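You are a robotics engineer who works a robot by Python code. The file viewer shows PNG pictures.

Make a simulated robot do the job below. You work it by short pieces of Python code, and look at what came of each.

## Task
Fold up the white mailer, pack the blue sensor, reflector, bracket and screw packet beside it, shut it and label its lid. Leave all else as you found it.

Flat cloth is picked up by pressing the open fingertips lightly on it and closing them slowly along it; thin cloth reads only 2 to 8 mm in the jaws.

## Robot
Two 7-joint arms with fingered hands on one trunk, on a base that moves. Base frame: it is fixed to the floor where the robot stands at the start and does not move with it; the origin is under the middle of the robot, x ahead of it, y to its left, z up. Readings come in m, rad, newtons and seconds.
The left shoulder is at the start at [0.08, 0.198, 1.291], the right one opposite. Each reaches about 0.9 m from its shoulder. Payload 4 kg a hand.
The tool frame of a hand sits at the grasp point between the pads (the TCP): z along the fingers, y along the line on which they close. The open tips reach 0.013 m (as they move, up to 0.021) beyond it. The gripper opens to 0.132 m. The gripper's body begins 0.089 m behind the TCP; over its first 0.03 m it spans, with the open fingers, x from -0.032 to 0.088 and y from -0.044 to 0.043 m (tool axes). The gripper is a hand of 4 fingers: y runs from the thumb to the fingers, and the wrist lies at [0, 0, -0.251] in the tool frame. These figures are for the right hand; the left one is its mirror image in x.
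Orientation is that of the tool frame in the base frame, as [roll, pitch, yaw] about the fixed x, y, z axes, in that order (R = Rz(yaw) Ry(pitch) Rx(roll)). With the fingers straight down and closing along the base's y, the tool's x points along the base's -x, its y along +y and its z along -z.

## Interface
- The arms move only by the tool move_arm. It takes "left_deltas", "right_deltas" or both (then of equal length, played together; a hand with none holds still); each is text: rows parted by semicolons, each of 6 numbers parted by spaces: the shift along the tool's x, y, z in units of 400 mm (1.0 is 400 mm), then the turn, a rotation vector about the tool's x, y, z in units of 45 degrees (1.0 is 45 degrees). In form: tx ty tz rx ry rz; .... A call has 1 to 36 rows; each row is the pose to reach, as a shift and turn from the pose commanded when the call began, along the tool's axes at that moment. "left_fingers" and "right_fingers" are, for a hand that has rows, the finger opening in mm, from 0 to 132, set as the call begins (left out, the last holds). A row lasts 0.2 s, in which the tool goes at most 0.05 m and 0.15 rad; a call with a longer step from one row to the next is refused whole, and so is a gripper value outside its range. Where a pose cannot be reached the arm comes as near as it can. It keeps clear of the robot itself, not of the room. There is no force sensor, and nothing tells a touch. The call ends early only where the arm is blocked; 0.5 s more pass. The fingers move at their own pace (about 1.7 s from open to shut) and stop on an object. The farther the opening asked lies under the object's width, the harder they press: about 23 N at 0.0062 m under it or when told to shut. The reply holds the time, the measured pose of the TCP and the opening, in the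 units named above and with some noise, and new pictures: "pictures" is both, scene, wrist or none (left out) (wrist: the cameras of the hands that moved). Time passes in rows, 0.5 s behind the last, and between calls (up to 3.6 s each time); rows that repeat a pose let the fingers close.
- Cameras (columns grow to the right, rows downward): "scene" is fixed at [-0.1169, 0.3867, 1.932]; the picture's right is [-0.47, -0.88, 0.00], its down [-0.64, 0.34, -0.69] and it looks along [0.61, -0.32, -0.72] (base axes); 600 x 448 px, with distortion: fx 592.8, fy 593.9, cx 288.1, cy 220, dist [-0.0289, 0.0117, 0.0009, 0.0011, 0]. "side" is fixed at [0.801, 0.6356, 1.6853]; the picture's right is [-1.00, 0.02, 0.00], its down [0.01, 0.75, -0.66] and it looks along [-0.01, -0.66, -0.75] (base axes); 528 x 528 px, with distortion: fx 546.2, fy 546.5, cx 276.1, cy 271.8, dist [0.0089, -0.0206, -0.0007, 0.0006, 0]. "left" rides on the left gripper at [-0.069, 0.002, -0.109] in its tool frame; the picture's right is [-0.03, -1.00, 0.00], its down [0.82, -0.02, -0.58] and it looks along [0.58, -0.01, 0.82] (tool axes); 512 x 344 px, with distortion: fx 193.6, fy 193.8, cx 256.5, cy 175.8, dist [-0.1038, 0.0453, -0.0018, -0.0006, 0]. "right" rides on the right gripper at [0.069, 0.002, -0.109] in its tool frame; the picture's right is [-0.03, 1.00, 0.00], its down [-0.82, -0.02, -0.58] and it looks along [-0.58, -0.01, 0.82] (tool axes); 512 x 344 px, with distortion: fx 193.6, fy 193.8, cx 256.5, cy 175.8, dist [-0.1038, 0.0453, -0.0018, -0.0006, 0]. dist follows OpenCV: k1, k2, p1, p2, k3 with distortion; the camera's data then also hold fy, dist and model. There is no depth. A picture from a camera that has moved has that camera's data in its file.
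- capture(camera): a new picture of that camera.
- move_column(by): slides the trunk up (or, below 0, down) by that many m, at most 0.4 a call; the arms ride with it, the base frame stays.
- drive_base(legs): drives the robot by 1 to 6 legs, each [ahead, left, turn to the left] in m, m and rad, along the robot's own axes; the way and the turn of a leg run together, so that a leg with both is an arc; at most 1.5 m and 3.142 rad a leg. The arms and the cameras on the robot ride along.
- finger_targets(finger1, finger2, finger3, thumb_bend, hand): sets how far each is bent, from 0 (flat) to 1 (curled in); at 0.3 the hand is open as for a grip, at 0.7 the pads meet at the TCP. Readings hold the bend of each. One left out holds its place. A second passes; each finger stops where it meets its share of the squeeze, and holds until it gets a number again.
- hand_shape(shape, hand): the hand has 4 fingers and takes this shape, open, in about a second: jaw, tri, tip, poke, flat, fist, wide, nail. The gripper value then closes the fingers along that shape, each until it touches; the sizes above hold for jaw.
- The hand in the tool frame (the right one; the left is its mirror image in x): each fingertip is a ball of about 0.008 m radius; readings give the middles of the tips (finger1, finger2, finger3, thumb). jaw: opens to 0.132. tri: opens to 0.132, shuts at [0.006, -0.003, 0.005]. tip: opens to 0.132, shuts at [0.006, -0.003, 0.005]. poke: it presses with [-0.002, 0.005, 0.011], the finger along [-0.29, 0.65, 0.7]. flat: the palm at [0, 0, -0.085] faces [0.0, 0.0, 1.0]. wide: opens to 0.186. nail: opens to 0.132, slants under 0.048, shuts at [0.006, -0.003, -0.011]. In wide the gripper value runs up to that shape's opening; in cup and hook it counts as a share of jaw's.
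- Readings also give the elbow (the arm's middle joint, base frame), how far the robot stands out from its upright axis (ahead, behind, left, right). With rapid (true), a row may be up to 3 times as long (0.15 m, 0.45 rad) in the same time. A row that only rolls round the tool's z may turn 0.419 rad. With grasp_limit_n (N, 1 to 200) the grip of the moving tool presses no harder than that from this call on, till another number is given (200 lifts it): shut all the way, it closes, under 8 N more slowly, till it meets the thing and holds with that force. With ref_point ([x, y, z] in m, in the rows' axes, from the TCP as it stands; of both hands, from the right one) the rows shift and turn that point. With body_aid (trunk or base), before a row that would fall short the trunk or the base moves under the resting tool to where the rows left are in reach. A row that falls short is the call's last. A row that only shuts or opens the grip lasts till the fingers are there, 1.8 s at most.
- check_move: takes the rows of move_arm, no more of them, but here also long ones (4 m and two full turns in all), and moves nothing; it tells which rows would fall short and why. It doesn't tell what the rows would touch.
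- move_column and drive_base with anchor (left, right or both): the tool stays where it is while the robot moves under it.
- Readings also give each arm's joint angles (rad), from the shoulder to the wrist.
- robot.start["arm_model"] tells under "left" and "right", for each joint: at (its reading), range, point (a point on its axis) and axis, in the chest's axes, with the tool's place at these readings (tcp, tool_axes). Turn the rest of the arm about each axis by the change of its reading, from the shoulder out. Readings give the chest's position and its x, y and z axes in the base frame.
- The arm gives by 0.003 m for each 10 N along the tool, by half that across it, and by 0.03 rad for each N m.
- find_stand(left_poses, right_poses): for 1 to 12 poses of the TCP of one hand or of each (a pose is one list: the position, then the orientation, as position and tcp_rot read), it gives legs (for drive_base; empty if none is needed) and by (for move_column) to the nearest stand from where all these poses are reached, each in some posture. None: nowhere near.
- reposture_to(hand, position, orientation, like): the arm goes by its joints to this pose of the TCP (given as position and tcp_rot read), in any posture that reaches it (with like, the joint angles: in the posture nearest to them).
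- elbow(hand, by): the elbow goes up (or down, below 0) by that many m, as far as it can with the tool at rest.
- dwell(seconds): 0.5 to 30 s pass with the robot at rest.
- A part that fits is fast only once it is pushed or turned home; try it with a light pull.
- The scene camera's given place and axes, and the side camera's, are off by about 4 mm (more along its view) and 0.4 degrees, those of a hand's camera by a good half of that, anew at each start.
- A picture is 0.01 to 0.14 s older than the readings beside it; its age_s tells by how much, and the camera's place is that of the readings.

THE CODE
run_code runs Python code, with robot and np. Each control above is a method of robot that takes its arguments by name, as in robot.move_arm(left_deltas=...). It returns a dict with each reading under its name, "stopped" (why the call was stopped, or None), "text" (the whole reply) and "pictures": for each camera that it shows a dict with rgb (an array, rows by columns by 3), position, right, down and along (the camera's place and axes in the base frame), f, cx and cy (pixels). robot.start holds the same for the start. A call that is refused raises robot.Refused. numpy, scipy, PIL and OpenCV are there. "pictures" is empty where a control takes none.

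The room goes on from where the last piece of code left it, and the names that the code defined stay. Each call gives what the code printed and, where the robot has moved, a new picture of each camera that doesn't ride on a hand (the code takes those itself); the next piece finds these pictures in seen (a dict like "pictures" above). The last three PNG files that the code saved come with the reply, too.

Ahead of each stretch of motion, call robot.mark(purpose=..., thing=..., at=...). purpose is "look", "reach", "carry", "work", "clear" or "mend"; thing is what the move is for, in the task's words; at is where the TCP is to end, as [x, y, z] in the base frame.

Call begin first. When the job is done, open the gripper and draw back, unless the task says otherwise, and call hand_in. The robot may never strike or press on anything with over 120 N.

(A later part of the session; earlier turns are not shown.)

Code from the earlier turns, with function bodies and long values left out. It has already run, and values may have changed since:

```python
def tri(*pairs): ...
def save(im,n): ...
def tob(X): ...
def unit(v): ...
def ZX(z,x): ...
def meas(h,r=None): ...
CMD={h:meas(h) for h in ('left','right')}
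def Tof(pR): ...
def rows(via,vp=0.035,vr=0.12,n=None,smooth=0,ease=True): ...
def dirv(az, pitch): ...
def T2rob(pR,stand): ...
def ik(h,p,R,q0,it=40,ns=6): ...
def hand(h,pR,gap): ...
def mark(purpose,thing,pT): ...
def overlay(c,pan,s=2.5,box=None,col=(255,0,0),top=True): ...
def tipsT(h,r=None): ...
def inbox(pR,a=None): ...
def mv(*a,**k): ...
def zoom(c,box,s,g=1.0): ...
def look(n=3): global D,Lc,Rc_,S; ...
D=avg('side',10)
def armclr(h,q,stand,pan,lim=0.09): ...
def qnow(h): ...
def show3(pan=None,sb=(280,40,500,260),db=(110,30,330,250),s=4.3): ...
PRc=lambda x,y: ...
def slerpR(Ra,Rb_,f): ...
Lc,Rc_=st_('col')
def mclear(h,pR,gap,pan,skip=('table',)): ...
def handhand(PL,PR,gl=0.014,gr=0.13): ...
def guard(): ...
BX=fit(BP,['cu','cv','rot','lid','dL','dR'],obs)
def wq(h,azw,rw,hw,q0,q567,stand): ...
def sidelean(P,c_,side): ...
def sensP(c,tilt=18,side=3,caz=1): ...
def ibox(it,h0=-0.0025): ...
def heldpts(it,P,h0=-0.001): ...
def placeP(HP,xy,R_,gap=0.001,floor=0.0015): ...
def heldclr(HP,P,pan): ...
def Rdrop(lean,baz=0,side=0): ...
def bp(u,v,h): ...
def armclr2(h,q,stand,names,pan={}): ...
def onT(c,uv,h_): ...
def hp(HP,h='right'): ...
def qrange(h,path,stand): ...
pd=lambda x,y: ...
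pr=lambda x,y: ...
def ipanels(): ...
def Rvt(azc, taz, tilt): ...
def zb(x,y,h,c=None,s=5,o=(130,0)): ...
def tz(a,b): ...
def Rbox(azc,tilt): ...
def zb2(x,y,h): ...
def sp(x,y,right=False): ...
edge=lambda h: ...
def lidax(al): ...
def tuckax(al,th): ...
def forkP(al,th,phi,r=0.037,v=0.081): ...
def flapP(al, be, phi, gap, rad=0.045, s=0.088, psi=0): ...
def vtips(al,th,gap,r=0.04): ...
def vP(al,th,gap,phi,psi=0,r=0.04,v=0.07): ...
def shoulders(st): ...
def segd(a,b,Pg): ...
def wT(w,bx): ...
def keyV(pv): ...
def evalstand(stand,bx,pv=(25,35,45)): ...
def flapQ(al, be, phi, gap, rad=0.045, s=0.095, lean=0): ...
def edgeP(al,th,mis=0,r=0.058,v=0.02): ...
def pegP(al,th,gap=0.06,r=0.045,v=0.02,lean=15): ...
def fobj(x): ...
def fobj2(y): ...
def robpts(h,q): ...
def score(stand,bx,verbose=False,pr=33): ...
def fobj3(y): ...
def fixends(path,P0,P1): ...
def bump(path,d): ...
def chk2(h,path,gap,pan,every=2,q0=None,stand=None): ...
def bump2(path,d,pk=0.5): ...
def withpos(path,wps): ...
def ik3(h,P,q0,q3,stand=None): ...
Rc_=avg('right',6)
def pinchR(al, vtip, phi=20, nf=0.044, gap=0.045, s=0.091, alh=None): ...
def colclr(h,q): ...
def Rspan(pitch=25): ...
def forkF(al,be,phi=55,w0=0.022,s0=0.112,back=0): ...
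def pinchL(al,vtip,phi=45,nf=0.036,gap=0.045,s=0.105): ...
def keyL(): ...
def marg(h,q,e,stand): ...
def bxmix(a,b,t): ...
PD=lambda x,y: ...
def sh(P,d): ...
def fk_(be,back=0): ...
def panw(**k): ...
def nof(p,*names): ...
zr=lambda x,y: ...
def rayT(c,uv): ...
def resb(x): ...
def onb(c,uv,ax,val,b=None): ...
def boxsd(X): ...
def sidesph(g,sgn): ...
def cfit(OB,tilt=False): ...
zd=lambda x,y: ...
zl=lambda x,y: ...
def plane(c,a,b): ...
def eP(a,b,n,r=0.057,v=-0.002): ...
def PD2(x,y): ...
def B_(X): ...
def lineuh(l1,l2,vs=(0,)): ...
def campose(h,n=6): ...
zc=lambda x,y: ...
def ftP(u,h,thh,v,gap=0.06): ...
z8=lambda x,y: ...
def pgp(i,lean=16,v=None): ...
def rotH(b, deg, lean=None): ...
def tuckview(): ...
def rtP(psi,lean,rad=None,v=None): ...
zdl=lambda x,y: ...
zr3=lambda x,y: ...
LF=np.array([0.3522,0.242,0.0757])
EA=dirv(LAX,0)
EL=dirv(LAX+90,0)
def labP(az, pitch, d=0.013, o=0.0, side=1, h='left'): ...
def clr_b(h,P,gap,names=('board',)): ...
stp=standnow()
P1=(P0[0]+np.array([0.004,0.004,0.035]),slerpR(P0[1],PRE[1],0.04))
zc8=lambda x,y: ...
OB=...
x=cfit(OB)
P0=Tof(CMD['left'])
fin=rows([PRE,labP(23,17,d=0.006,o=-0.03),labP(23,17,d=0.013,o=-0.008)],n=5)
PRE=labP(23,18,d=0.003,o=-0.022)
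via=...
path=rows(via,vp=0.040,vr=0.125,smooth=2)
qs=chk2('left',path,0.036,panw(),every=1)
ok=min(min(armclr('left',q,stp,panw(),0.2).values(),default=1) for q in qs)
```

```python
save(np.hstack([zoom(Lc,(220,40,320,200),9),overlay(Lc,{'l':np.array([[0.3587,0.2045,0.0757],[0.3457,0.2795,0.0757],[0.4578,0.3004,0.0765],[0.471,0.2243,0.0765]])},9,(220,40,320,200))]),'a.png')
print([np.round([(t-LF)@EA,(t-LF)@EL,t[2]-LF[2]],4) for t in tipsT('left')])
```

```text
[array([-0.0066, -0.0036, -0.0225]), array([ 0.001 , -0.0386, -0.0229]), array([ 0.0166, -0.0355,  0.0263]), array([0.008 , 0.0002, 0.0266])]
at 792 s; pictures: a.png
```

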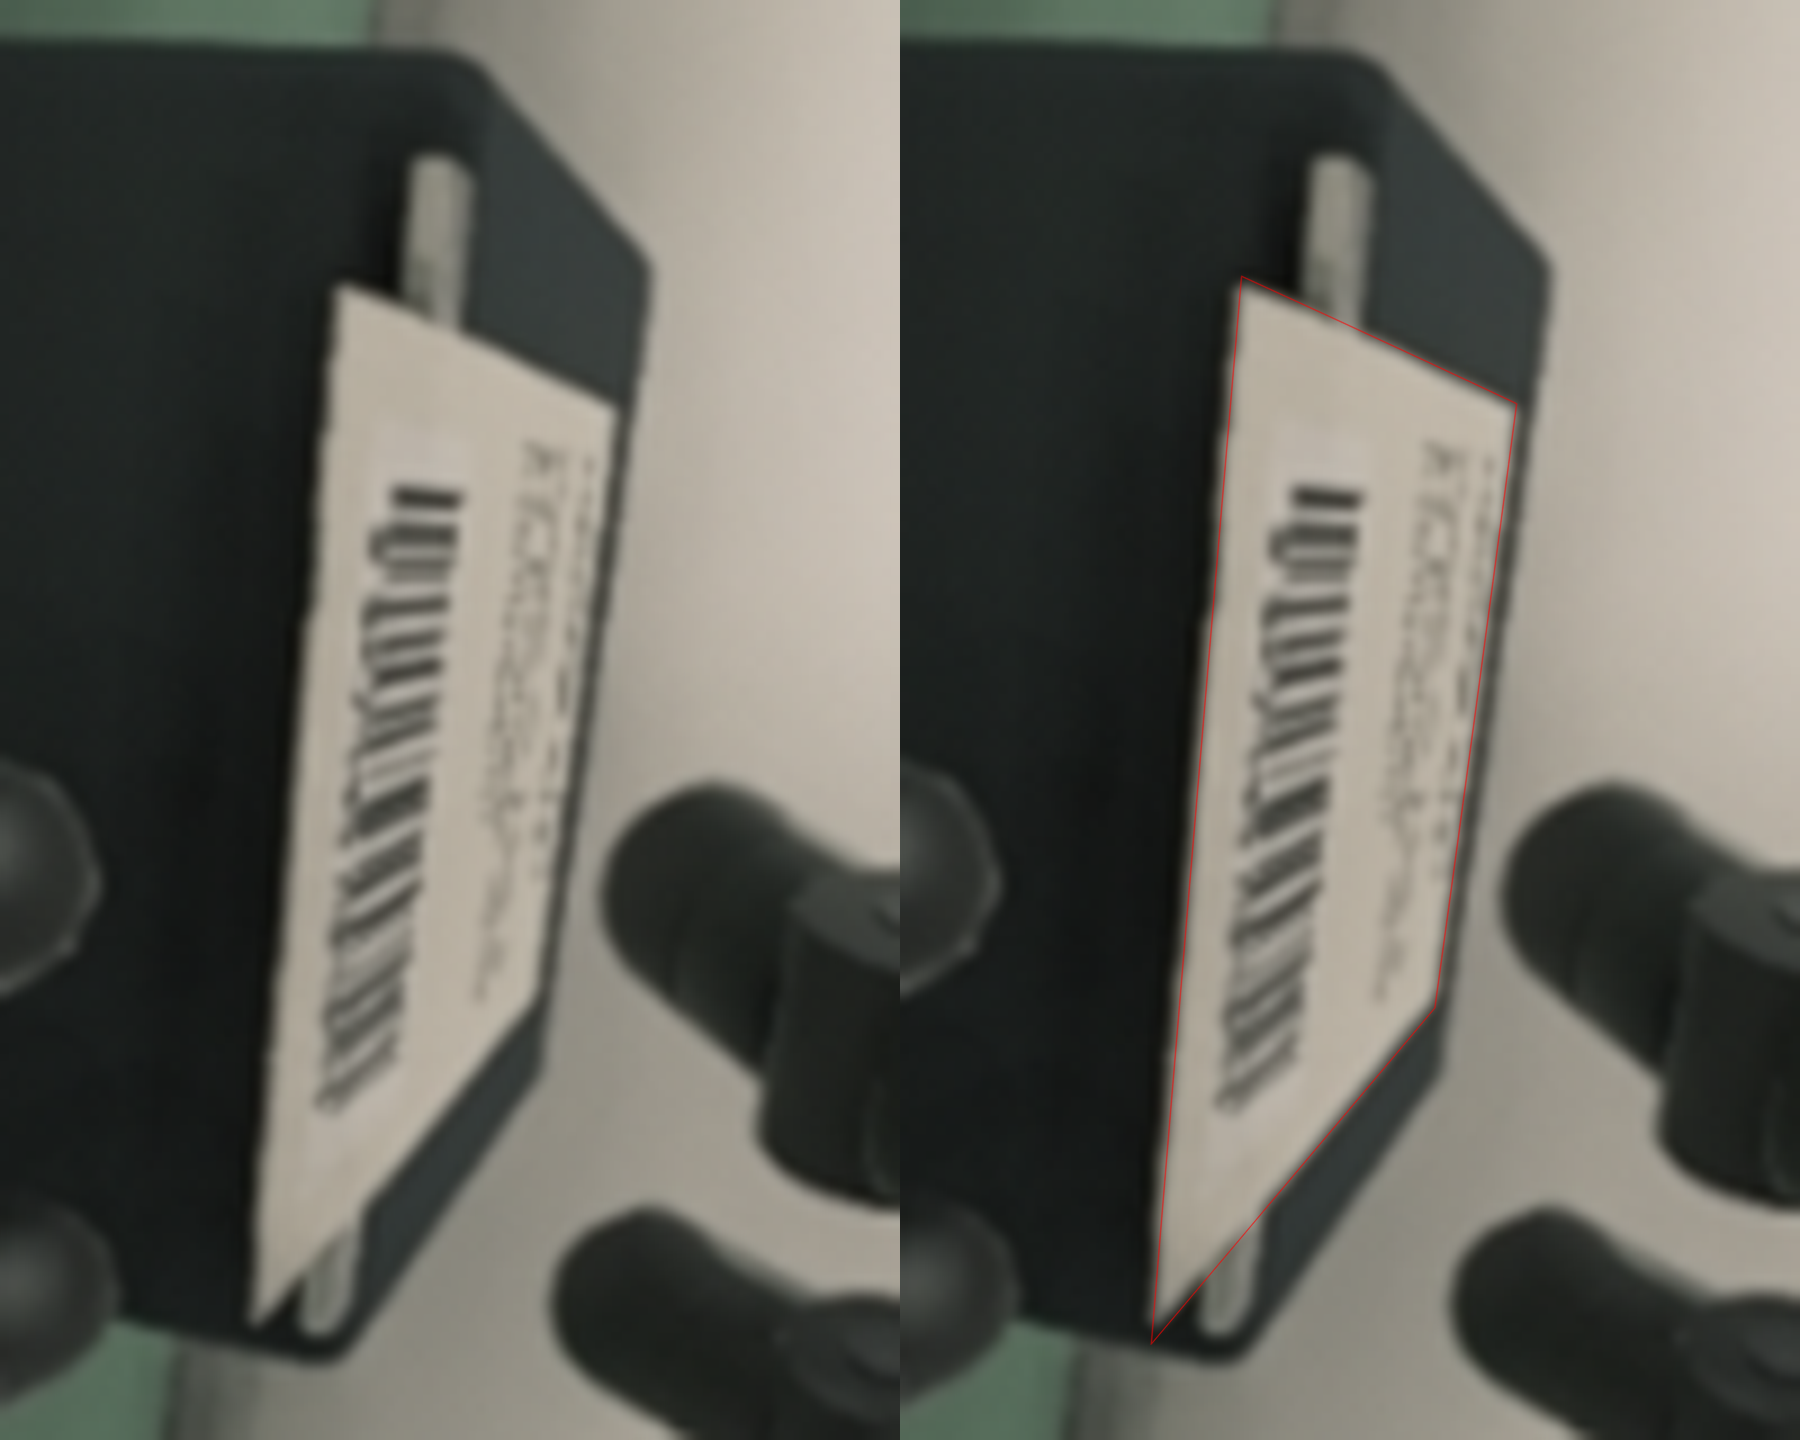

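```python
P0=Tof(CMD['left']); G=(P0[0]+EA*0.0078+EL*0.0134+np.array([0,0,-0.0015]),P0[1])
mark('reach','label',G[0])
r=mv(L=rows([P0,G],n=3),lf=16)
tl=np.array([[(t-LF)@EA,(t-LF)@EL,t[2]-LF[2]] for t in tipsT('left')]); print(tl.round(4),tl.mean(0).round(4))
m=tl.mean(0); dG=np.array([0,0,-np.clip(m[2],-0.002,0.002)])*0.7
if abs(m[0]-0.0125)<0.003:
    G=(G[0]+dG,G[1]); r=mv(L=[G,G,G],lf=0,grasp_limit_n=10)
    tl=np.array([[(t-LF)@EA,(t-LF)@EL,t[2]-LF[2]] for t in tipsT('left')]); print(tl.round(4),tl.mean(0).round(4))
def labview(db=(85,225,235,375)):
    look(3); save(np.hstack([zoom(Lc,(100,0,400,344),2.8),zoom(D,db,963/(db[3]-db[1]))[:963]]),'a.png')
labview()
```

```text
TEXT ["left joints allow a turn about the tool's z of: [1.745, -4.189]"]
rows 3 clock 794.2
left T [0.3592 0.2336 0.0767] err mm [-0.7  0.1  1. ] deg [ 0.2 -0.2  0. ] open 0.0174 q [-0.154, -0.15, 0.419, 1.171, -0.953, -1.21, -1.274]
[[ 0.0014  0.0079 -0.0159]
 [ 0.01   -0.0274 -0.015 ]
 [ 0.0187 -0.0245  0.0142]
 [ 0.01    0.0096  0.016 ]] [ 0.01   -0.0086 -0.0002]
TEXT ["left joints allow a turn about the tool's z of: [1.745, -4.189]"]
rows 3 clock 795.6
left T [0.3597 0.2352 0.0762] err mm [-0.2  1.6  0.3] deg [ 0.3 -0.2  0.1] open 0.0 q [-0.154, -0.148, 0.419, 1.171, -0.955, -1.21, -1.272]
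[[ 0.005   0.0104 -0.0058]
 [ 0.0118 -0.0251 -0.0064]
 [ 0.0177 -0.0241  0.0045]
 [ 0.009   0.0114  0.0058]] [ 0.0109 -0.0068 -0.0005]
at 796 s; pictures: scene, side, a.png
```

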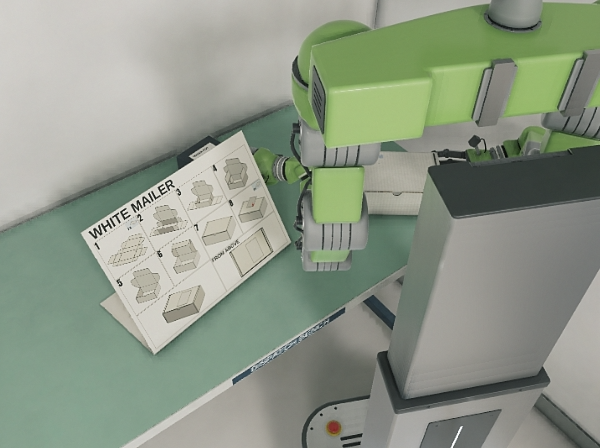

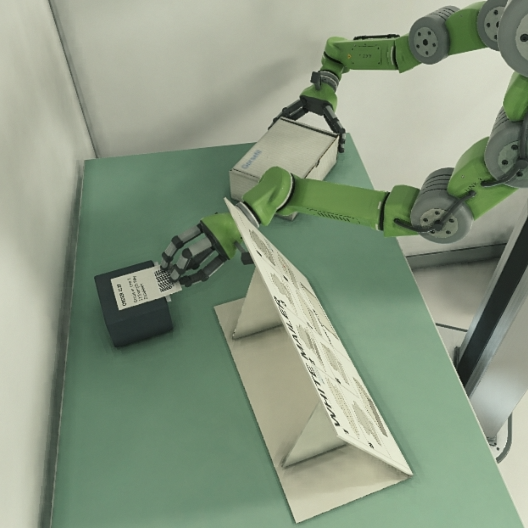

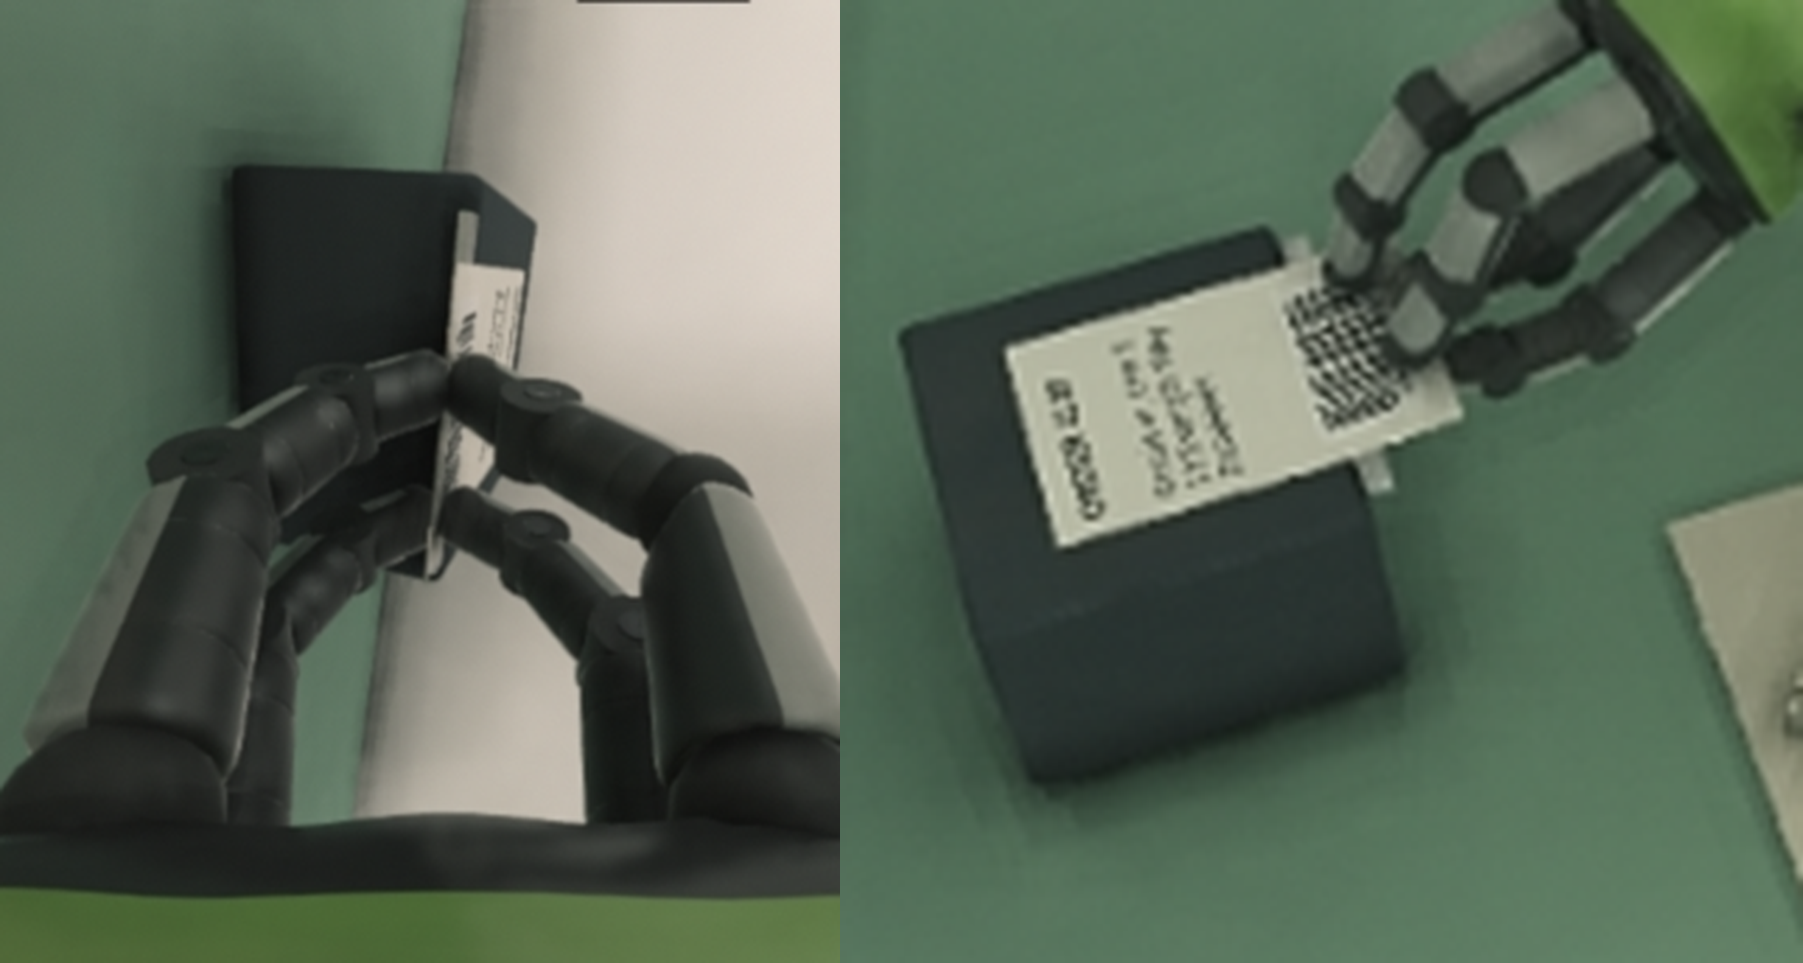

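```python
G=Tof(CMD['left']); Gt=G[0]+G[1][:,2]*0.005
def peelP(dh,da,pitch,dl=0.0,az=23):
    R_=ZX(dirv(az,pitch),-dirv(az+90,0)); return Gt+EA*da+EL*dl+np.array([0,0,dh])-R_[:,2]*0.005,R_
for a in [(0,0,18),(0.012,0.002,22),(0.025,0.005,26),(0.04,0.009,29),(0.055,0.014,31),(0.07,0.012,31,-0.03)]:
    P=peelP(*a); q,e=ik('left',*T2rob(P,stp),qnow('left')); print(a,clr_b('left',P,0.0),mclear('left',P,0.0,{}),marg('left',q,e,stp)[1])
path=rows([G,peelP(0.012,0.002,22),peelP(0.025,0.005,26)],n=4)
mark('carry','label',path[-1][0])
r=mv(L=path); labview()
```

```text
(0, 0, 18) 0.038 (-0.001, 'label/tip') e0.000 [-0.2, -0.1, 0.4, 1.2, -1.0, -1.2, -1.3] d0.53 col0.17 {'board': 0.113}
(0.012, 0.002, 22) 0.032 (-0.006, 'label/dist') e0.000 [-0.1, -0.2, 0.5, 1.2, -0.8, -1.2, -1.4] d0.51 col0.16 {'board': 0.118}
(0.025, 0.005, 26) 0.027 (0.008, 'label/dist') e0.000 [-0.1, -0.2, 0.5, 1.3, -0.7, -1.3, -1.5] d0.50 col0.16 {'board': 0.121}
(0.04, 0.009, 29) 0.022 (0.022, 'board/cam') e0.000 [-0.1, -0.2, 0.6, 1.3, -0.6, -1.3, -1.6] d0.48 col0.16 {'board': 0.124}
(0.055, 0.014, 31) 0.019 (0.019, 'board/cam') e0.000 [-0.1, -0.2, 0.6, 1.3, -0.5, -1.4, -1.7] d0.47 col0.16 {'board': 0.126}
(0.07, 0.012, 31, -0.03) 0.021 (0.021, 'board/cam') e0.000 [-0.1, -0.1, 0.6, 1.3, -0.5, -1.5, -1.6] d0.48 col0.17 {}
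TEXT ["left joints allow a turn about the tool's z of: [1.571, -4.538]"]
rows 4 clock 796.9
left T [0.3648 0.2356 0.1012] err mm [-0.3  1.1 -0.3] deg [-0.1 -0.1 -0. ] open 0.0 q [-0.112, -0.209, 0.552, 1.264, -0.681, -1.269, -1.52]
at 797 s; pictures: scene, side, a.png
```

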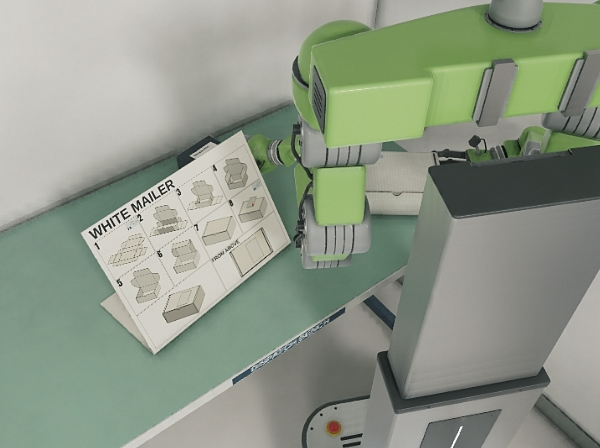

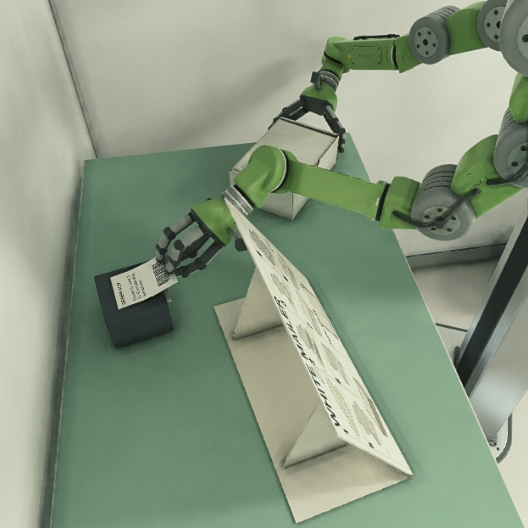

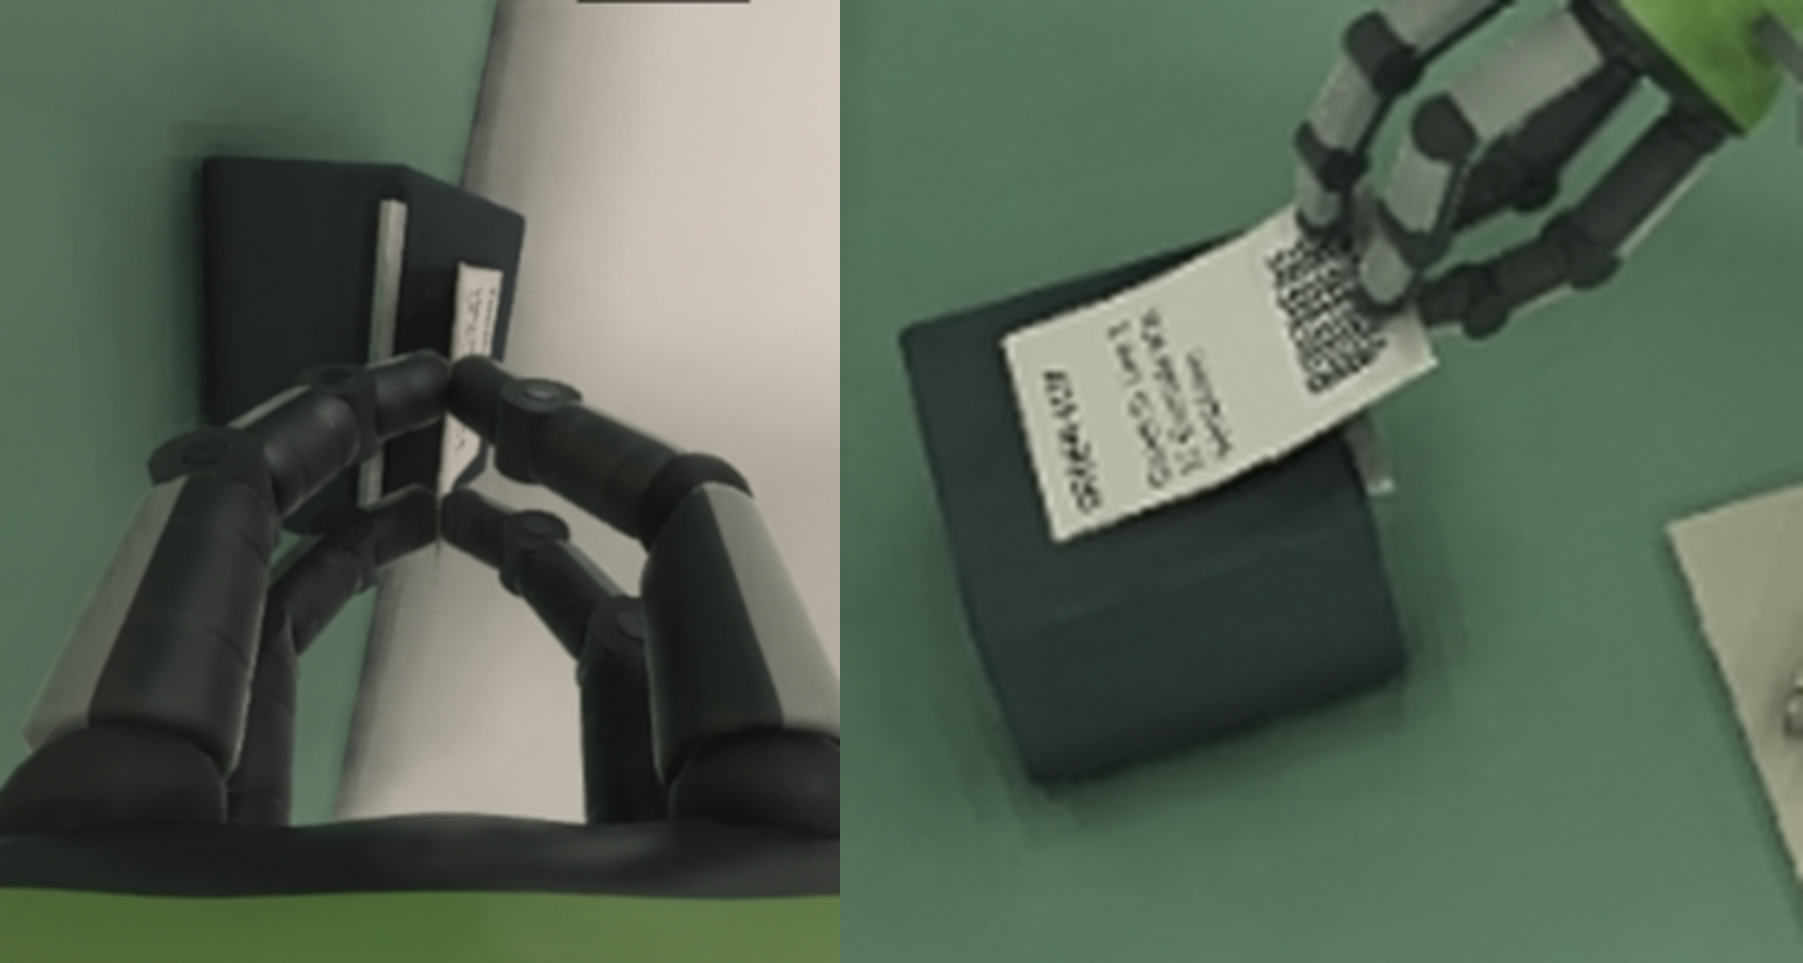

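```python
via=[Tof(CMD['left']),peelP(0.042,0.010,28),peelP(0.060,0.016,28,-0.002),peelP(0.078,0.018,27,-0.022,22),peelP(0.090,0.008,25,-0.075,18)]
path=rows(via,vp=0.02,vr=0.1,smooth=1); print(len(path),[clr_b('left',p,0.0) for p in path])
r=mv(L=path); labview((85,170,275,360))
```

```text
8 [0.025, 0.02, 0.017, 0.017, 0.025, 0.036, 0.043, 0.047]
TEXT ["left joints allow a turn about the tool's z of: [1.396, -4.538]"]
rows 8 clock 798.8
left T [0.3803 0.1631 0.1666] err mm [-0.7  1.6  0.2] deg [ 0.1 -0.2  0.2] open 0.0 q [-0.215, -0.113, 0.63, 1.255, -0.593, -1.393, -1.618]
at 799 s; pictures: scene, side, a.png
```

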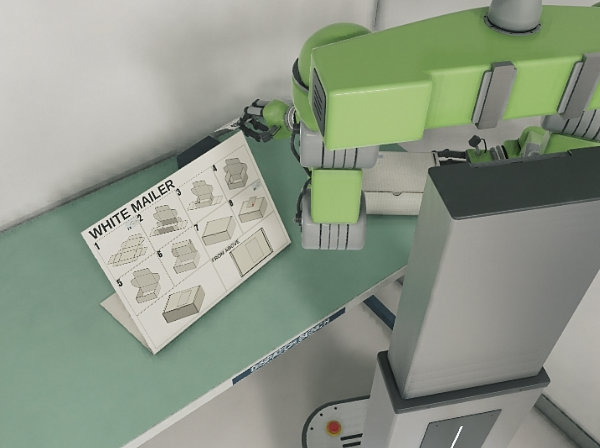

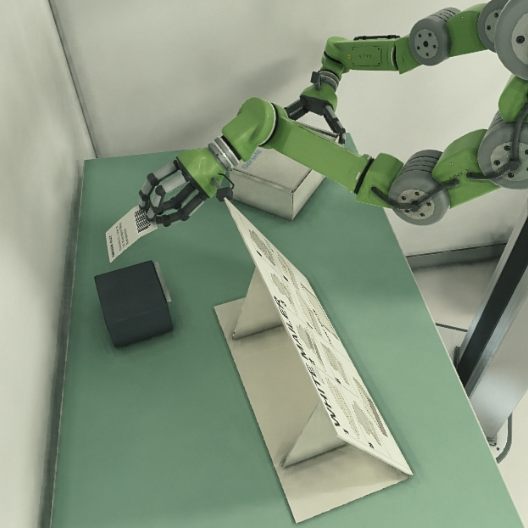

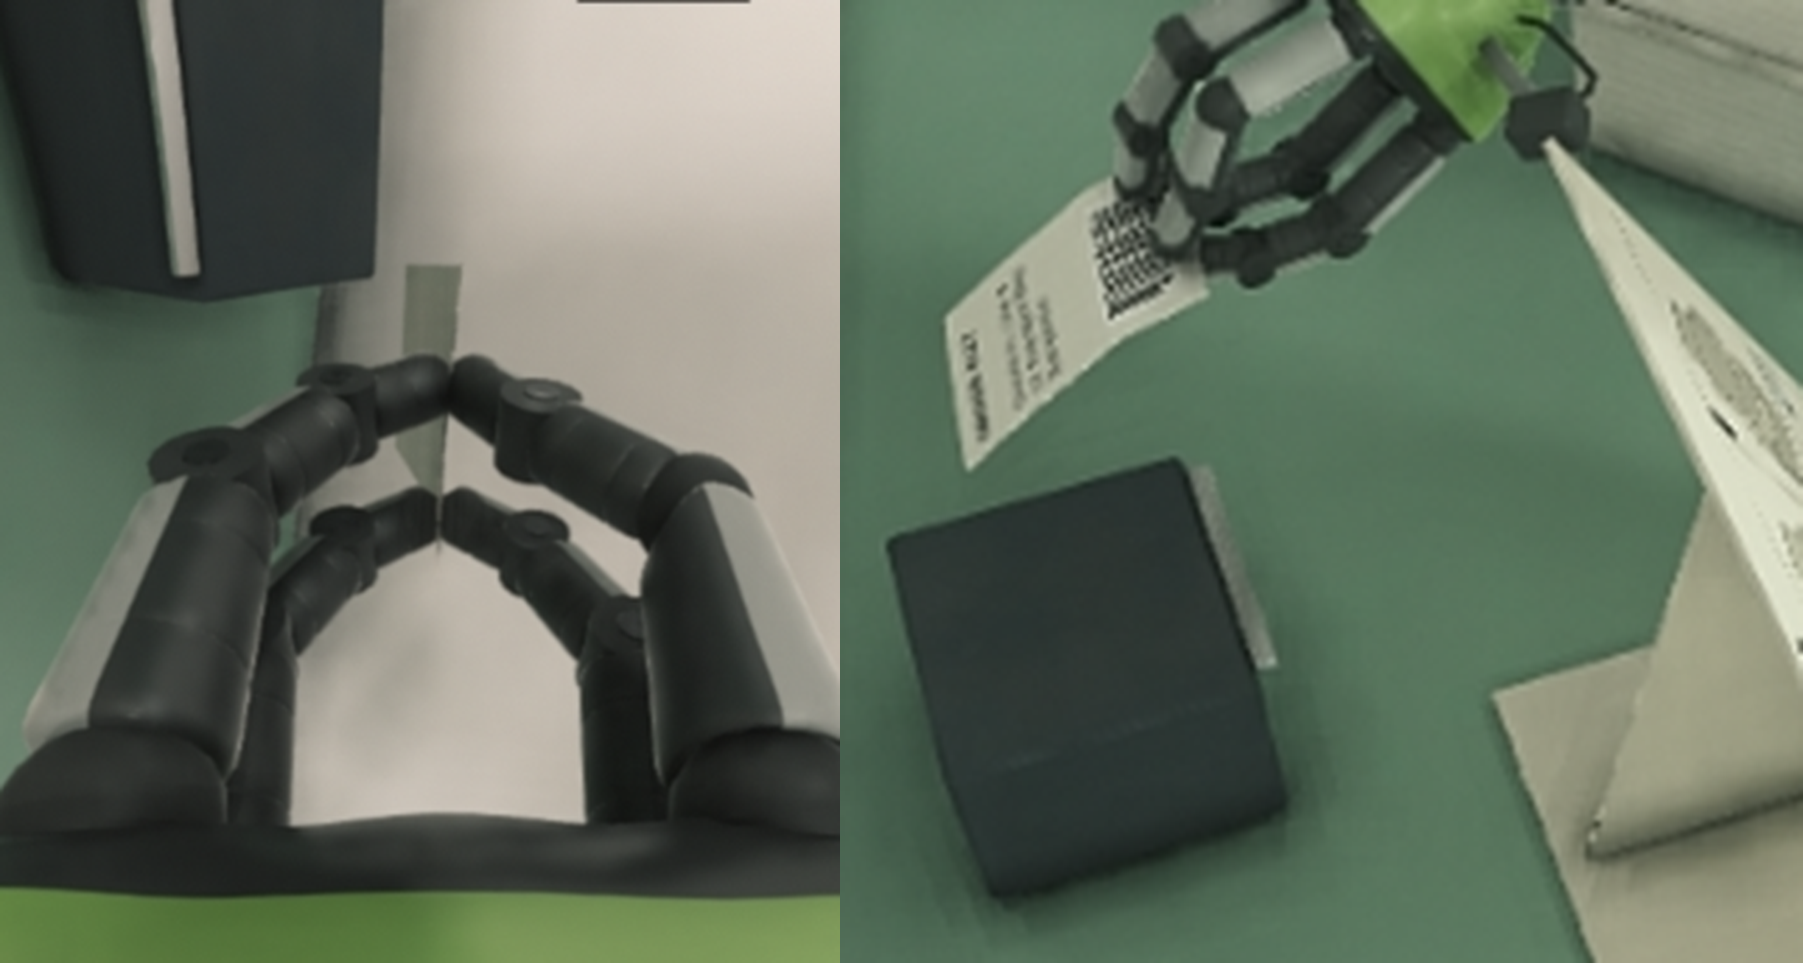

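```python
fl=lambda x,y:(100+(x+0.5)/2.8-0.5,(y+0.5)/2.8-0.5); fd=lambda x,y:(85+(x-840+0.5)/5.068-0.5,170+(y+0.5)/5.068-0.5)
PL=Tof(meas('left')); LT={}
for nm,a,b in [('farL',fl(405,265),fd(968,471)),('farR',fl(396,448),fd(945,318)),('nearL',fl(461,266),fd(1208,291))]:
    X,res=tri((Lc,a),(D,b)); X=tob(X); LT[nm]=PL[1].T@(X-PL[0]); print(nm,X.round(4),LT[nm].round(4),np.round(res,4))
print(np.linalg.norm(LT['farL']-LT['farR']),np.linalg.norm(LT['farL']-LT['nearL']),unit(LT['farL']-LT['farR']))
save(np.hstack([zoom(D,(95,185,175,270),12),zoom(Lc,(225,85,285,205),8.5)]),'a.png')
print(PL[1].round(3))
```

```text
farL [0.465  0.2142 0.1075] [-0.022   0.0132  0.1124] [0.0011 0.0011]
farR [0.4714 0.1395 0.1118] [0.0509 0.0164 0.0949] [0.0009 0.0009]
nearL [0.37   0.2076 0.17  ] [-0.0454 -0.0047  0.0024] [0.0005 0.0005]
0.07504513333097906 0.1138768240309238 [-0.9715 -0.0431  0.2329]
[[ 0.312 -0.399  0.862]
 [-0.95  -0.13   0.283]
 [-0.001 -0.908 -0.42 ]]
at 799 s; pictures: a.png
```

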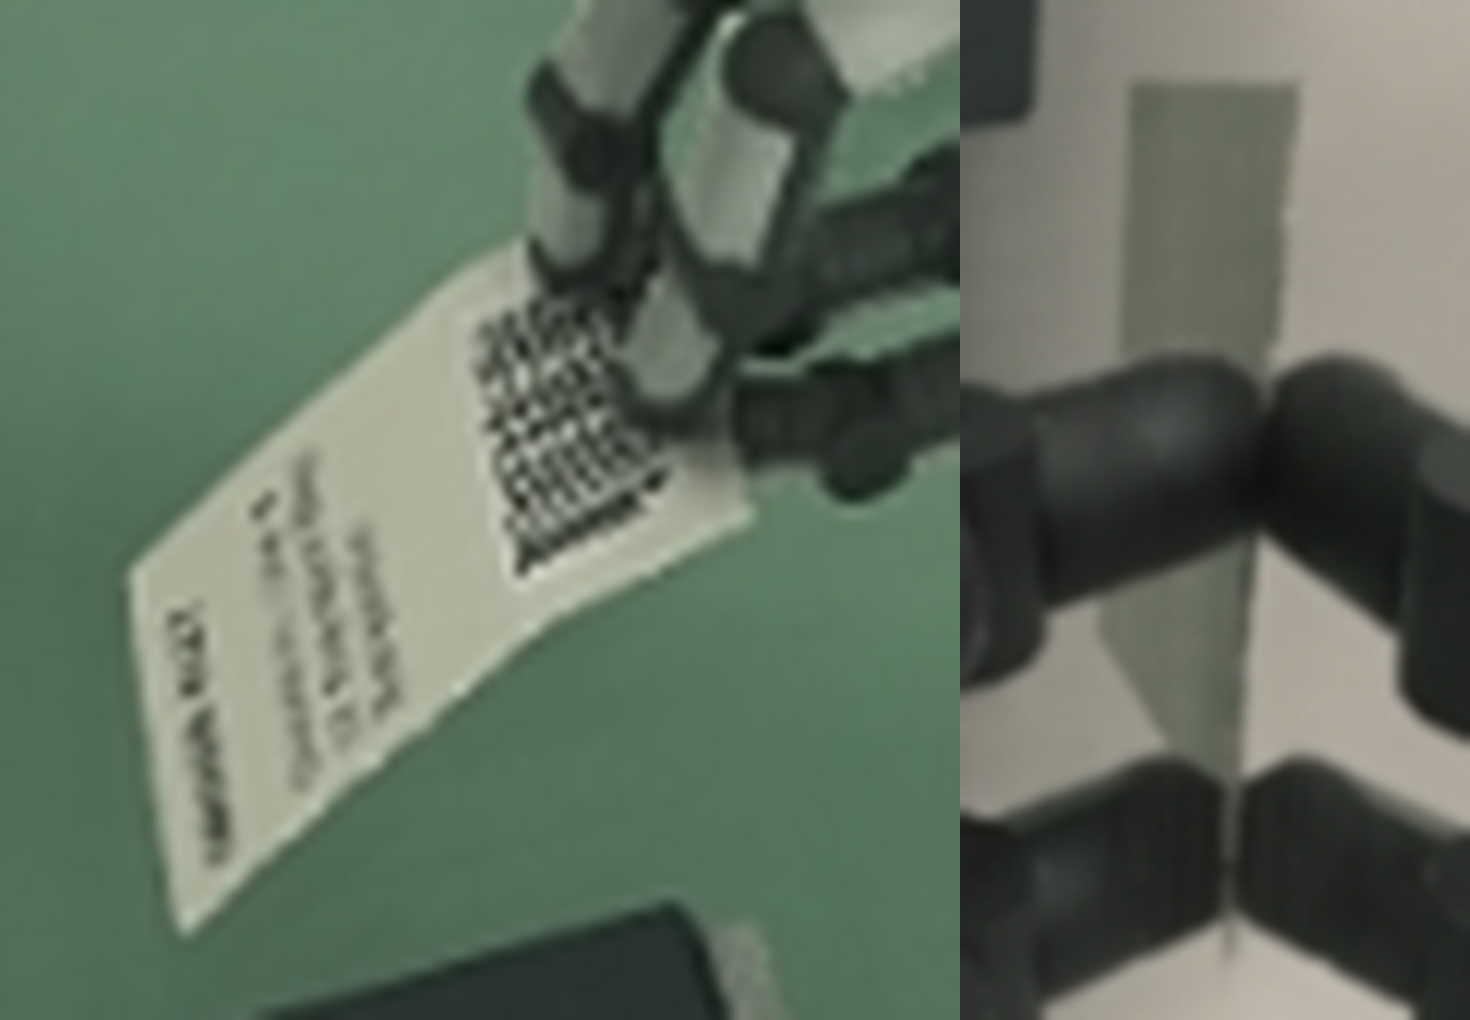

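```python
ea_t=np.array([0.233,0,0.972]); el_t=np.array([-0.972,0,0.233]); n_t=np.cross(ea_t,el_t); print(n_t)
FAR_T=np.array([0.0145,0.016,0.1037])
PIN_T=np.array([-0.009,-0.001,-0.0063])+ea_t*0.011   # point of the label's centre line level with the pinch
VL=-0.019; UF=0.061
def layP(up,hp,s,v=None):
    s_=np.radians(s); ea=np.array([np.cos(s_),0,-np.sin(s_)]); el=np.array([0,1.,0]); R_=np.array([ea,el,np.cross(ea,el)]).T@np.array([ea_t,el_t,n_t])
    return np.array([up,VL if v is None else v,hp])-R_@PIN_T,R_
HL=0.0783
b=layP(UF-0.0831,HL+0.060,25); print('far edge',b[0]+b[1]@FAR_T)
HOV=layP(UF-0.084,HL+0.060+0.018,25)
P0=Tof(CMD['left']); Hh=inbox(HOV)
via=[P0,(np.array([0.29,0.06,0.185]),slerpR(P0[1],Hh[1],0.33)),(np.array([0.15,-0.04,0.185]),slerpR(P0[1],Hh[1],0.72)),Hh]
path=rows(via,vp=0.038,vr=0.11,smooth=2); print(len(path))
qs=chk2('left',path,0.0,panw(),every=1)
print([round(float((p[0]+p[1]@FAR_T)[2]),3) for p in path])
KEY=[(0.0831,0.060,25),(0.0927,0.045,27),(0.0945,0.034,40),(0.0918,0.0235,55)]
lay=[inbox(layP(UF-a,HL+h_-0.0012*(i/3),s)) for i,(a,h_,s) in enumerate(KEY)]
qs2=chk2('left',lay,0.0,panw(),every=1,q0=qs[-1])
for p in lay:
    X,r_,k=hand('left',p,0.0); Xb=np.array([B_(x) for x in X]); m=(np.abs(Xb[:,0])<0.085); print(round(float((Xb[m,2]-r_[m]).min()),4),handhand(p,Tof(CMD['right']),0.0,0.16))
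```

```text
[ 0.     -0.9991  0.    ]
far edge [ 0.0626 -0.0162  0.0801]
13
0 [0.368 0.148 0.169] e0.000 [-0.3, -0.1, 0.6, 1.3, -0.6, -1.4, -1.6] d0.48 col0.17 {} (0.052, 'board/cam') {}
1 [0.344 0.12  0.174] e0.000 [-0.3, -0.2, 0.6, 1.3, -0.6, -1.4, -1.6] d0.47 col0.17 {} (0.069, 'board/cam') {}
2 [0.319 0.092 0.179] e0.000 [-0.4, -0.2, 0.6, 1.4, -0.6, -1.4, -1.6] d0.46 col0.16 {} (0.091, 'board/cam') {}
3 [0.294 0.064 0.184] e0.000 [-0.5, -0.2, 0.6, 1.4, -0.6, -1.5, -1.7] d0.45 col0.16 {} (0.106, 'oL/fing') {}
4 [0.264 0.042 0.185] e0.000 [-0.6, -0.3, 0.6, 1.4, -0.6, -1.5, -1.7] d0.44 col0.17 {} (0.088, 'oL/fing') {}
5 [0.234 0.02  0.185] e0.000 [-0.7, -0.3, 0.6, 1.5, -0.6, -1.5, -1.6] d0.44 col0.17 {} (0.079, 'oL/fing') {}
6 [ 0.203 -0.002  0.185] e0.000 [-0.7, -0.3, 0.6, 1.5, -0.6, -1.5, -1.6] d0.43 col0.17 {} (0.079, 'iL/fing') {}
7 [ 0.172 -0.024  0.185] e0.000 [-0.8, -0.3, 0.6, 1.5, -0.6, -1.5, -1.6] d0.43 col0.17 {} (0.081, 'lid/fing') {}
8 [ 0.141 -0.043  0.183] e0.000 [-0.9, -0.3, 0.6, 1.5, -0.6, -1.6, -1.6] d0.43 col0.18 {} (0.079, 'lid/fing') {}
9 [ 0.106 -0.056  0.174] e0.000 [-1.0, -0.3, 0.6, 1.5, -0.6, -1.6, -1.6] d0.43 col0.18 {} (0.07, 'lid/fing') {}
10 [ 0.072 -0.068  0.165] e0.000 [-1.1, -0.3, 0.6, 1.5, -0.6, -1.6, -1.6] d0.44 col0.19 {} (0.061, 'F/fing') {}
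11 [ 0.051 -0.075  0.159] e0.000 [-1.1, -0.3, 0.6, 1.5, -0.6, -1.6, -1.6] d0.44 col0.19 {} (0.054, 'F/fing') {}
12 [ 0.041 -0.079  0.157] e0.000 [-1.2, -0.3, 0.6, 1.5, -0.6, -1.6, -1.6] d0.44 col0.19 {} (0.051, 'F/fing') {}
[0.111, 0.116, 0.121, 0.126, 0.127, 0.127, 0.127, 0.127, 0.125, 0.116, 0.106, 0.101, 0.098]
0 [ 0.042 -0.08   0.139] e0.000 [-1.2, -0.3, 0.5, 1.5, -0.6, -1.5, -1.5] d0.45 col0.19 {} (0.033, 'F/fing') {}
1 [ 0.034 -0.073  0.123] e0.000 [-1.2, -0.3, 0.5, 1.5, -0.6, -1.6, -1.5] d0.46 col0.19 {} (0.019, 'F/fing') {}
2 [ 0.033 -0.072  0.113] e0.000 [-1.1, -0.3, 0.6, 1.5, -0.3, -1.7, -1.7] d0.45 col0.19 {} (0.015, 'lid/tip') {}
3 [ 0.035 -0.074  0.102] e0.000 [-1.0, -0.2, 0.7, 1.4, 0.0, -1.9, -1.8] d0.45 col0.18 {} (0.005, 'lid/tip') {}
0.1126 0.071
0.0987 0.062
0.0926 0.061
0.0823 0.06
at 799 s; pictures: none, as the robot has not moved
```

```python
mark('carry','label',lay[-1][0])
r=mv(L=path)
def layview():
    look(4); save(np.hstack([zoom(D,(220,95,360,225),7.4)[:960],zoom(Lc,(130,0,400,300),3.2)]),'a.png'); save(zoom(Rc_,(0,0,512,200),3.5,1.2),'b.png')
layview()
```

```text
TEXT ["left joints allow a turn about the tool's z of: [1.571, -4.538]"]
rows 13 clock 801.9
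left T [ 0.0375 -0.078   0.1567] err mm [-3.4  1.   0.1] deg [ 0.3  0.  -0.1] open 0.0 q [-1.159, -0.375, 0.698, 1.431, -0.606, -1.578, -1.541]
at 802 s; pictures: scene, side, a.png, b.png
```

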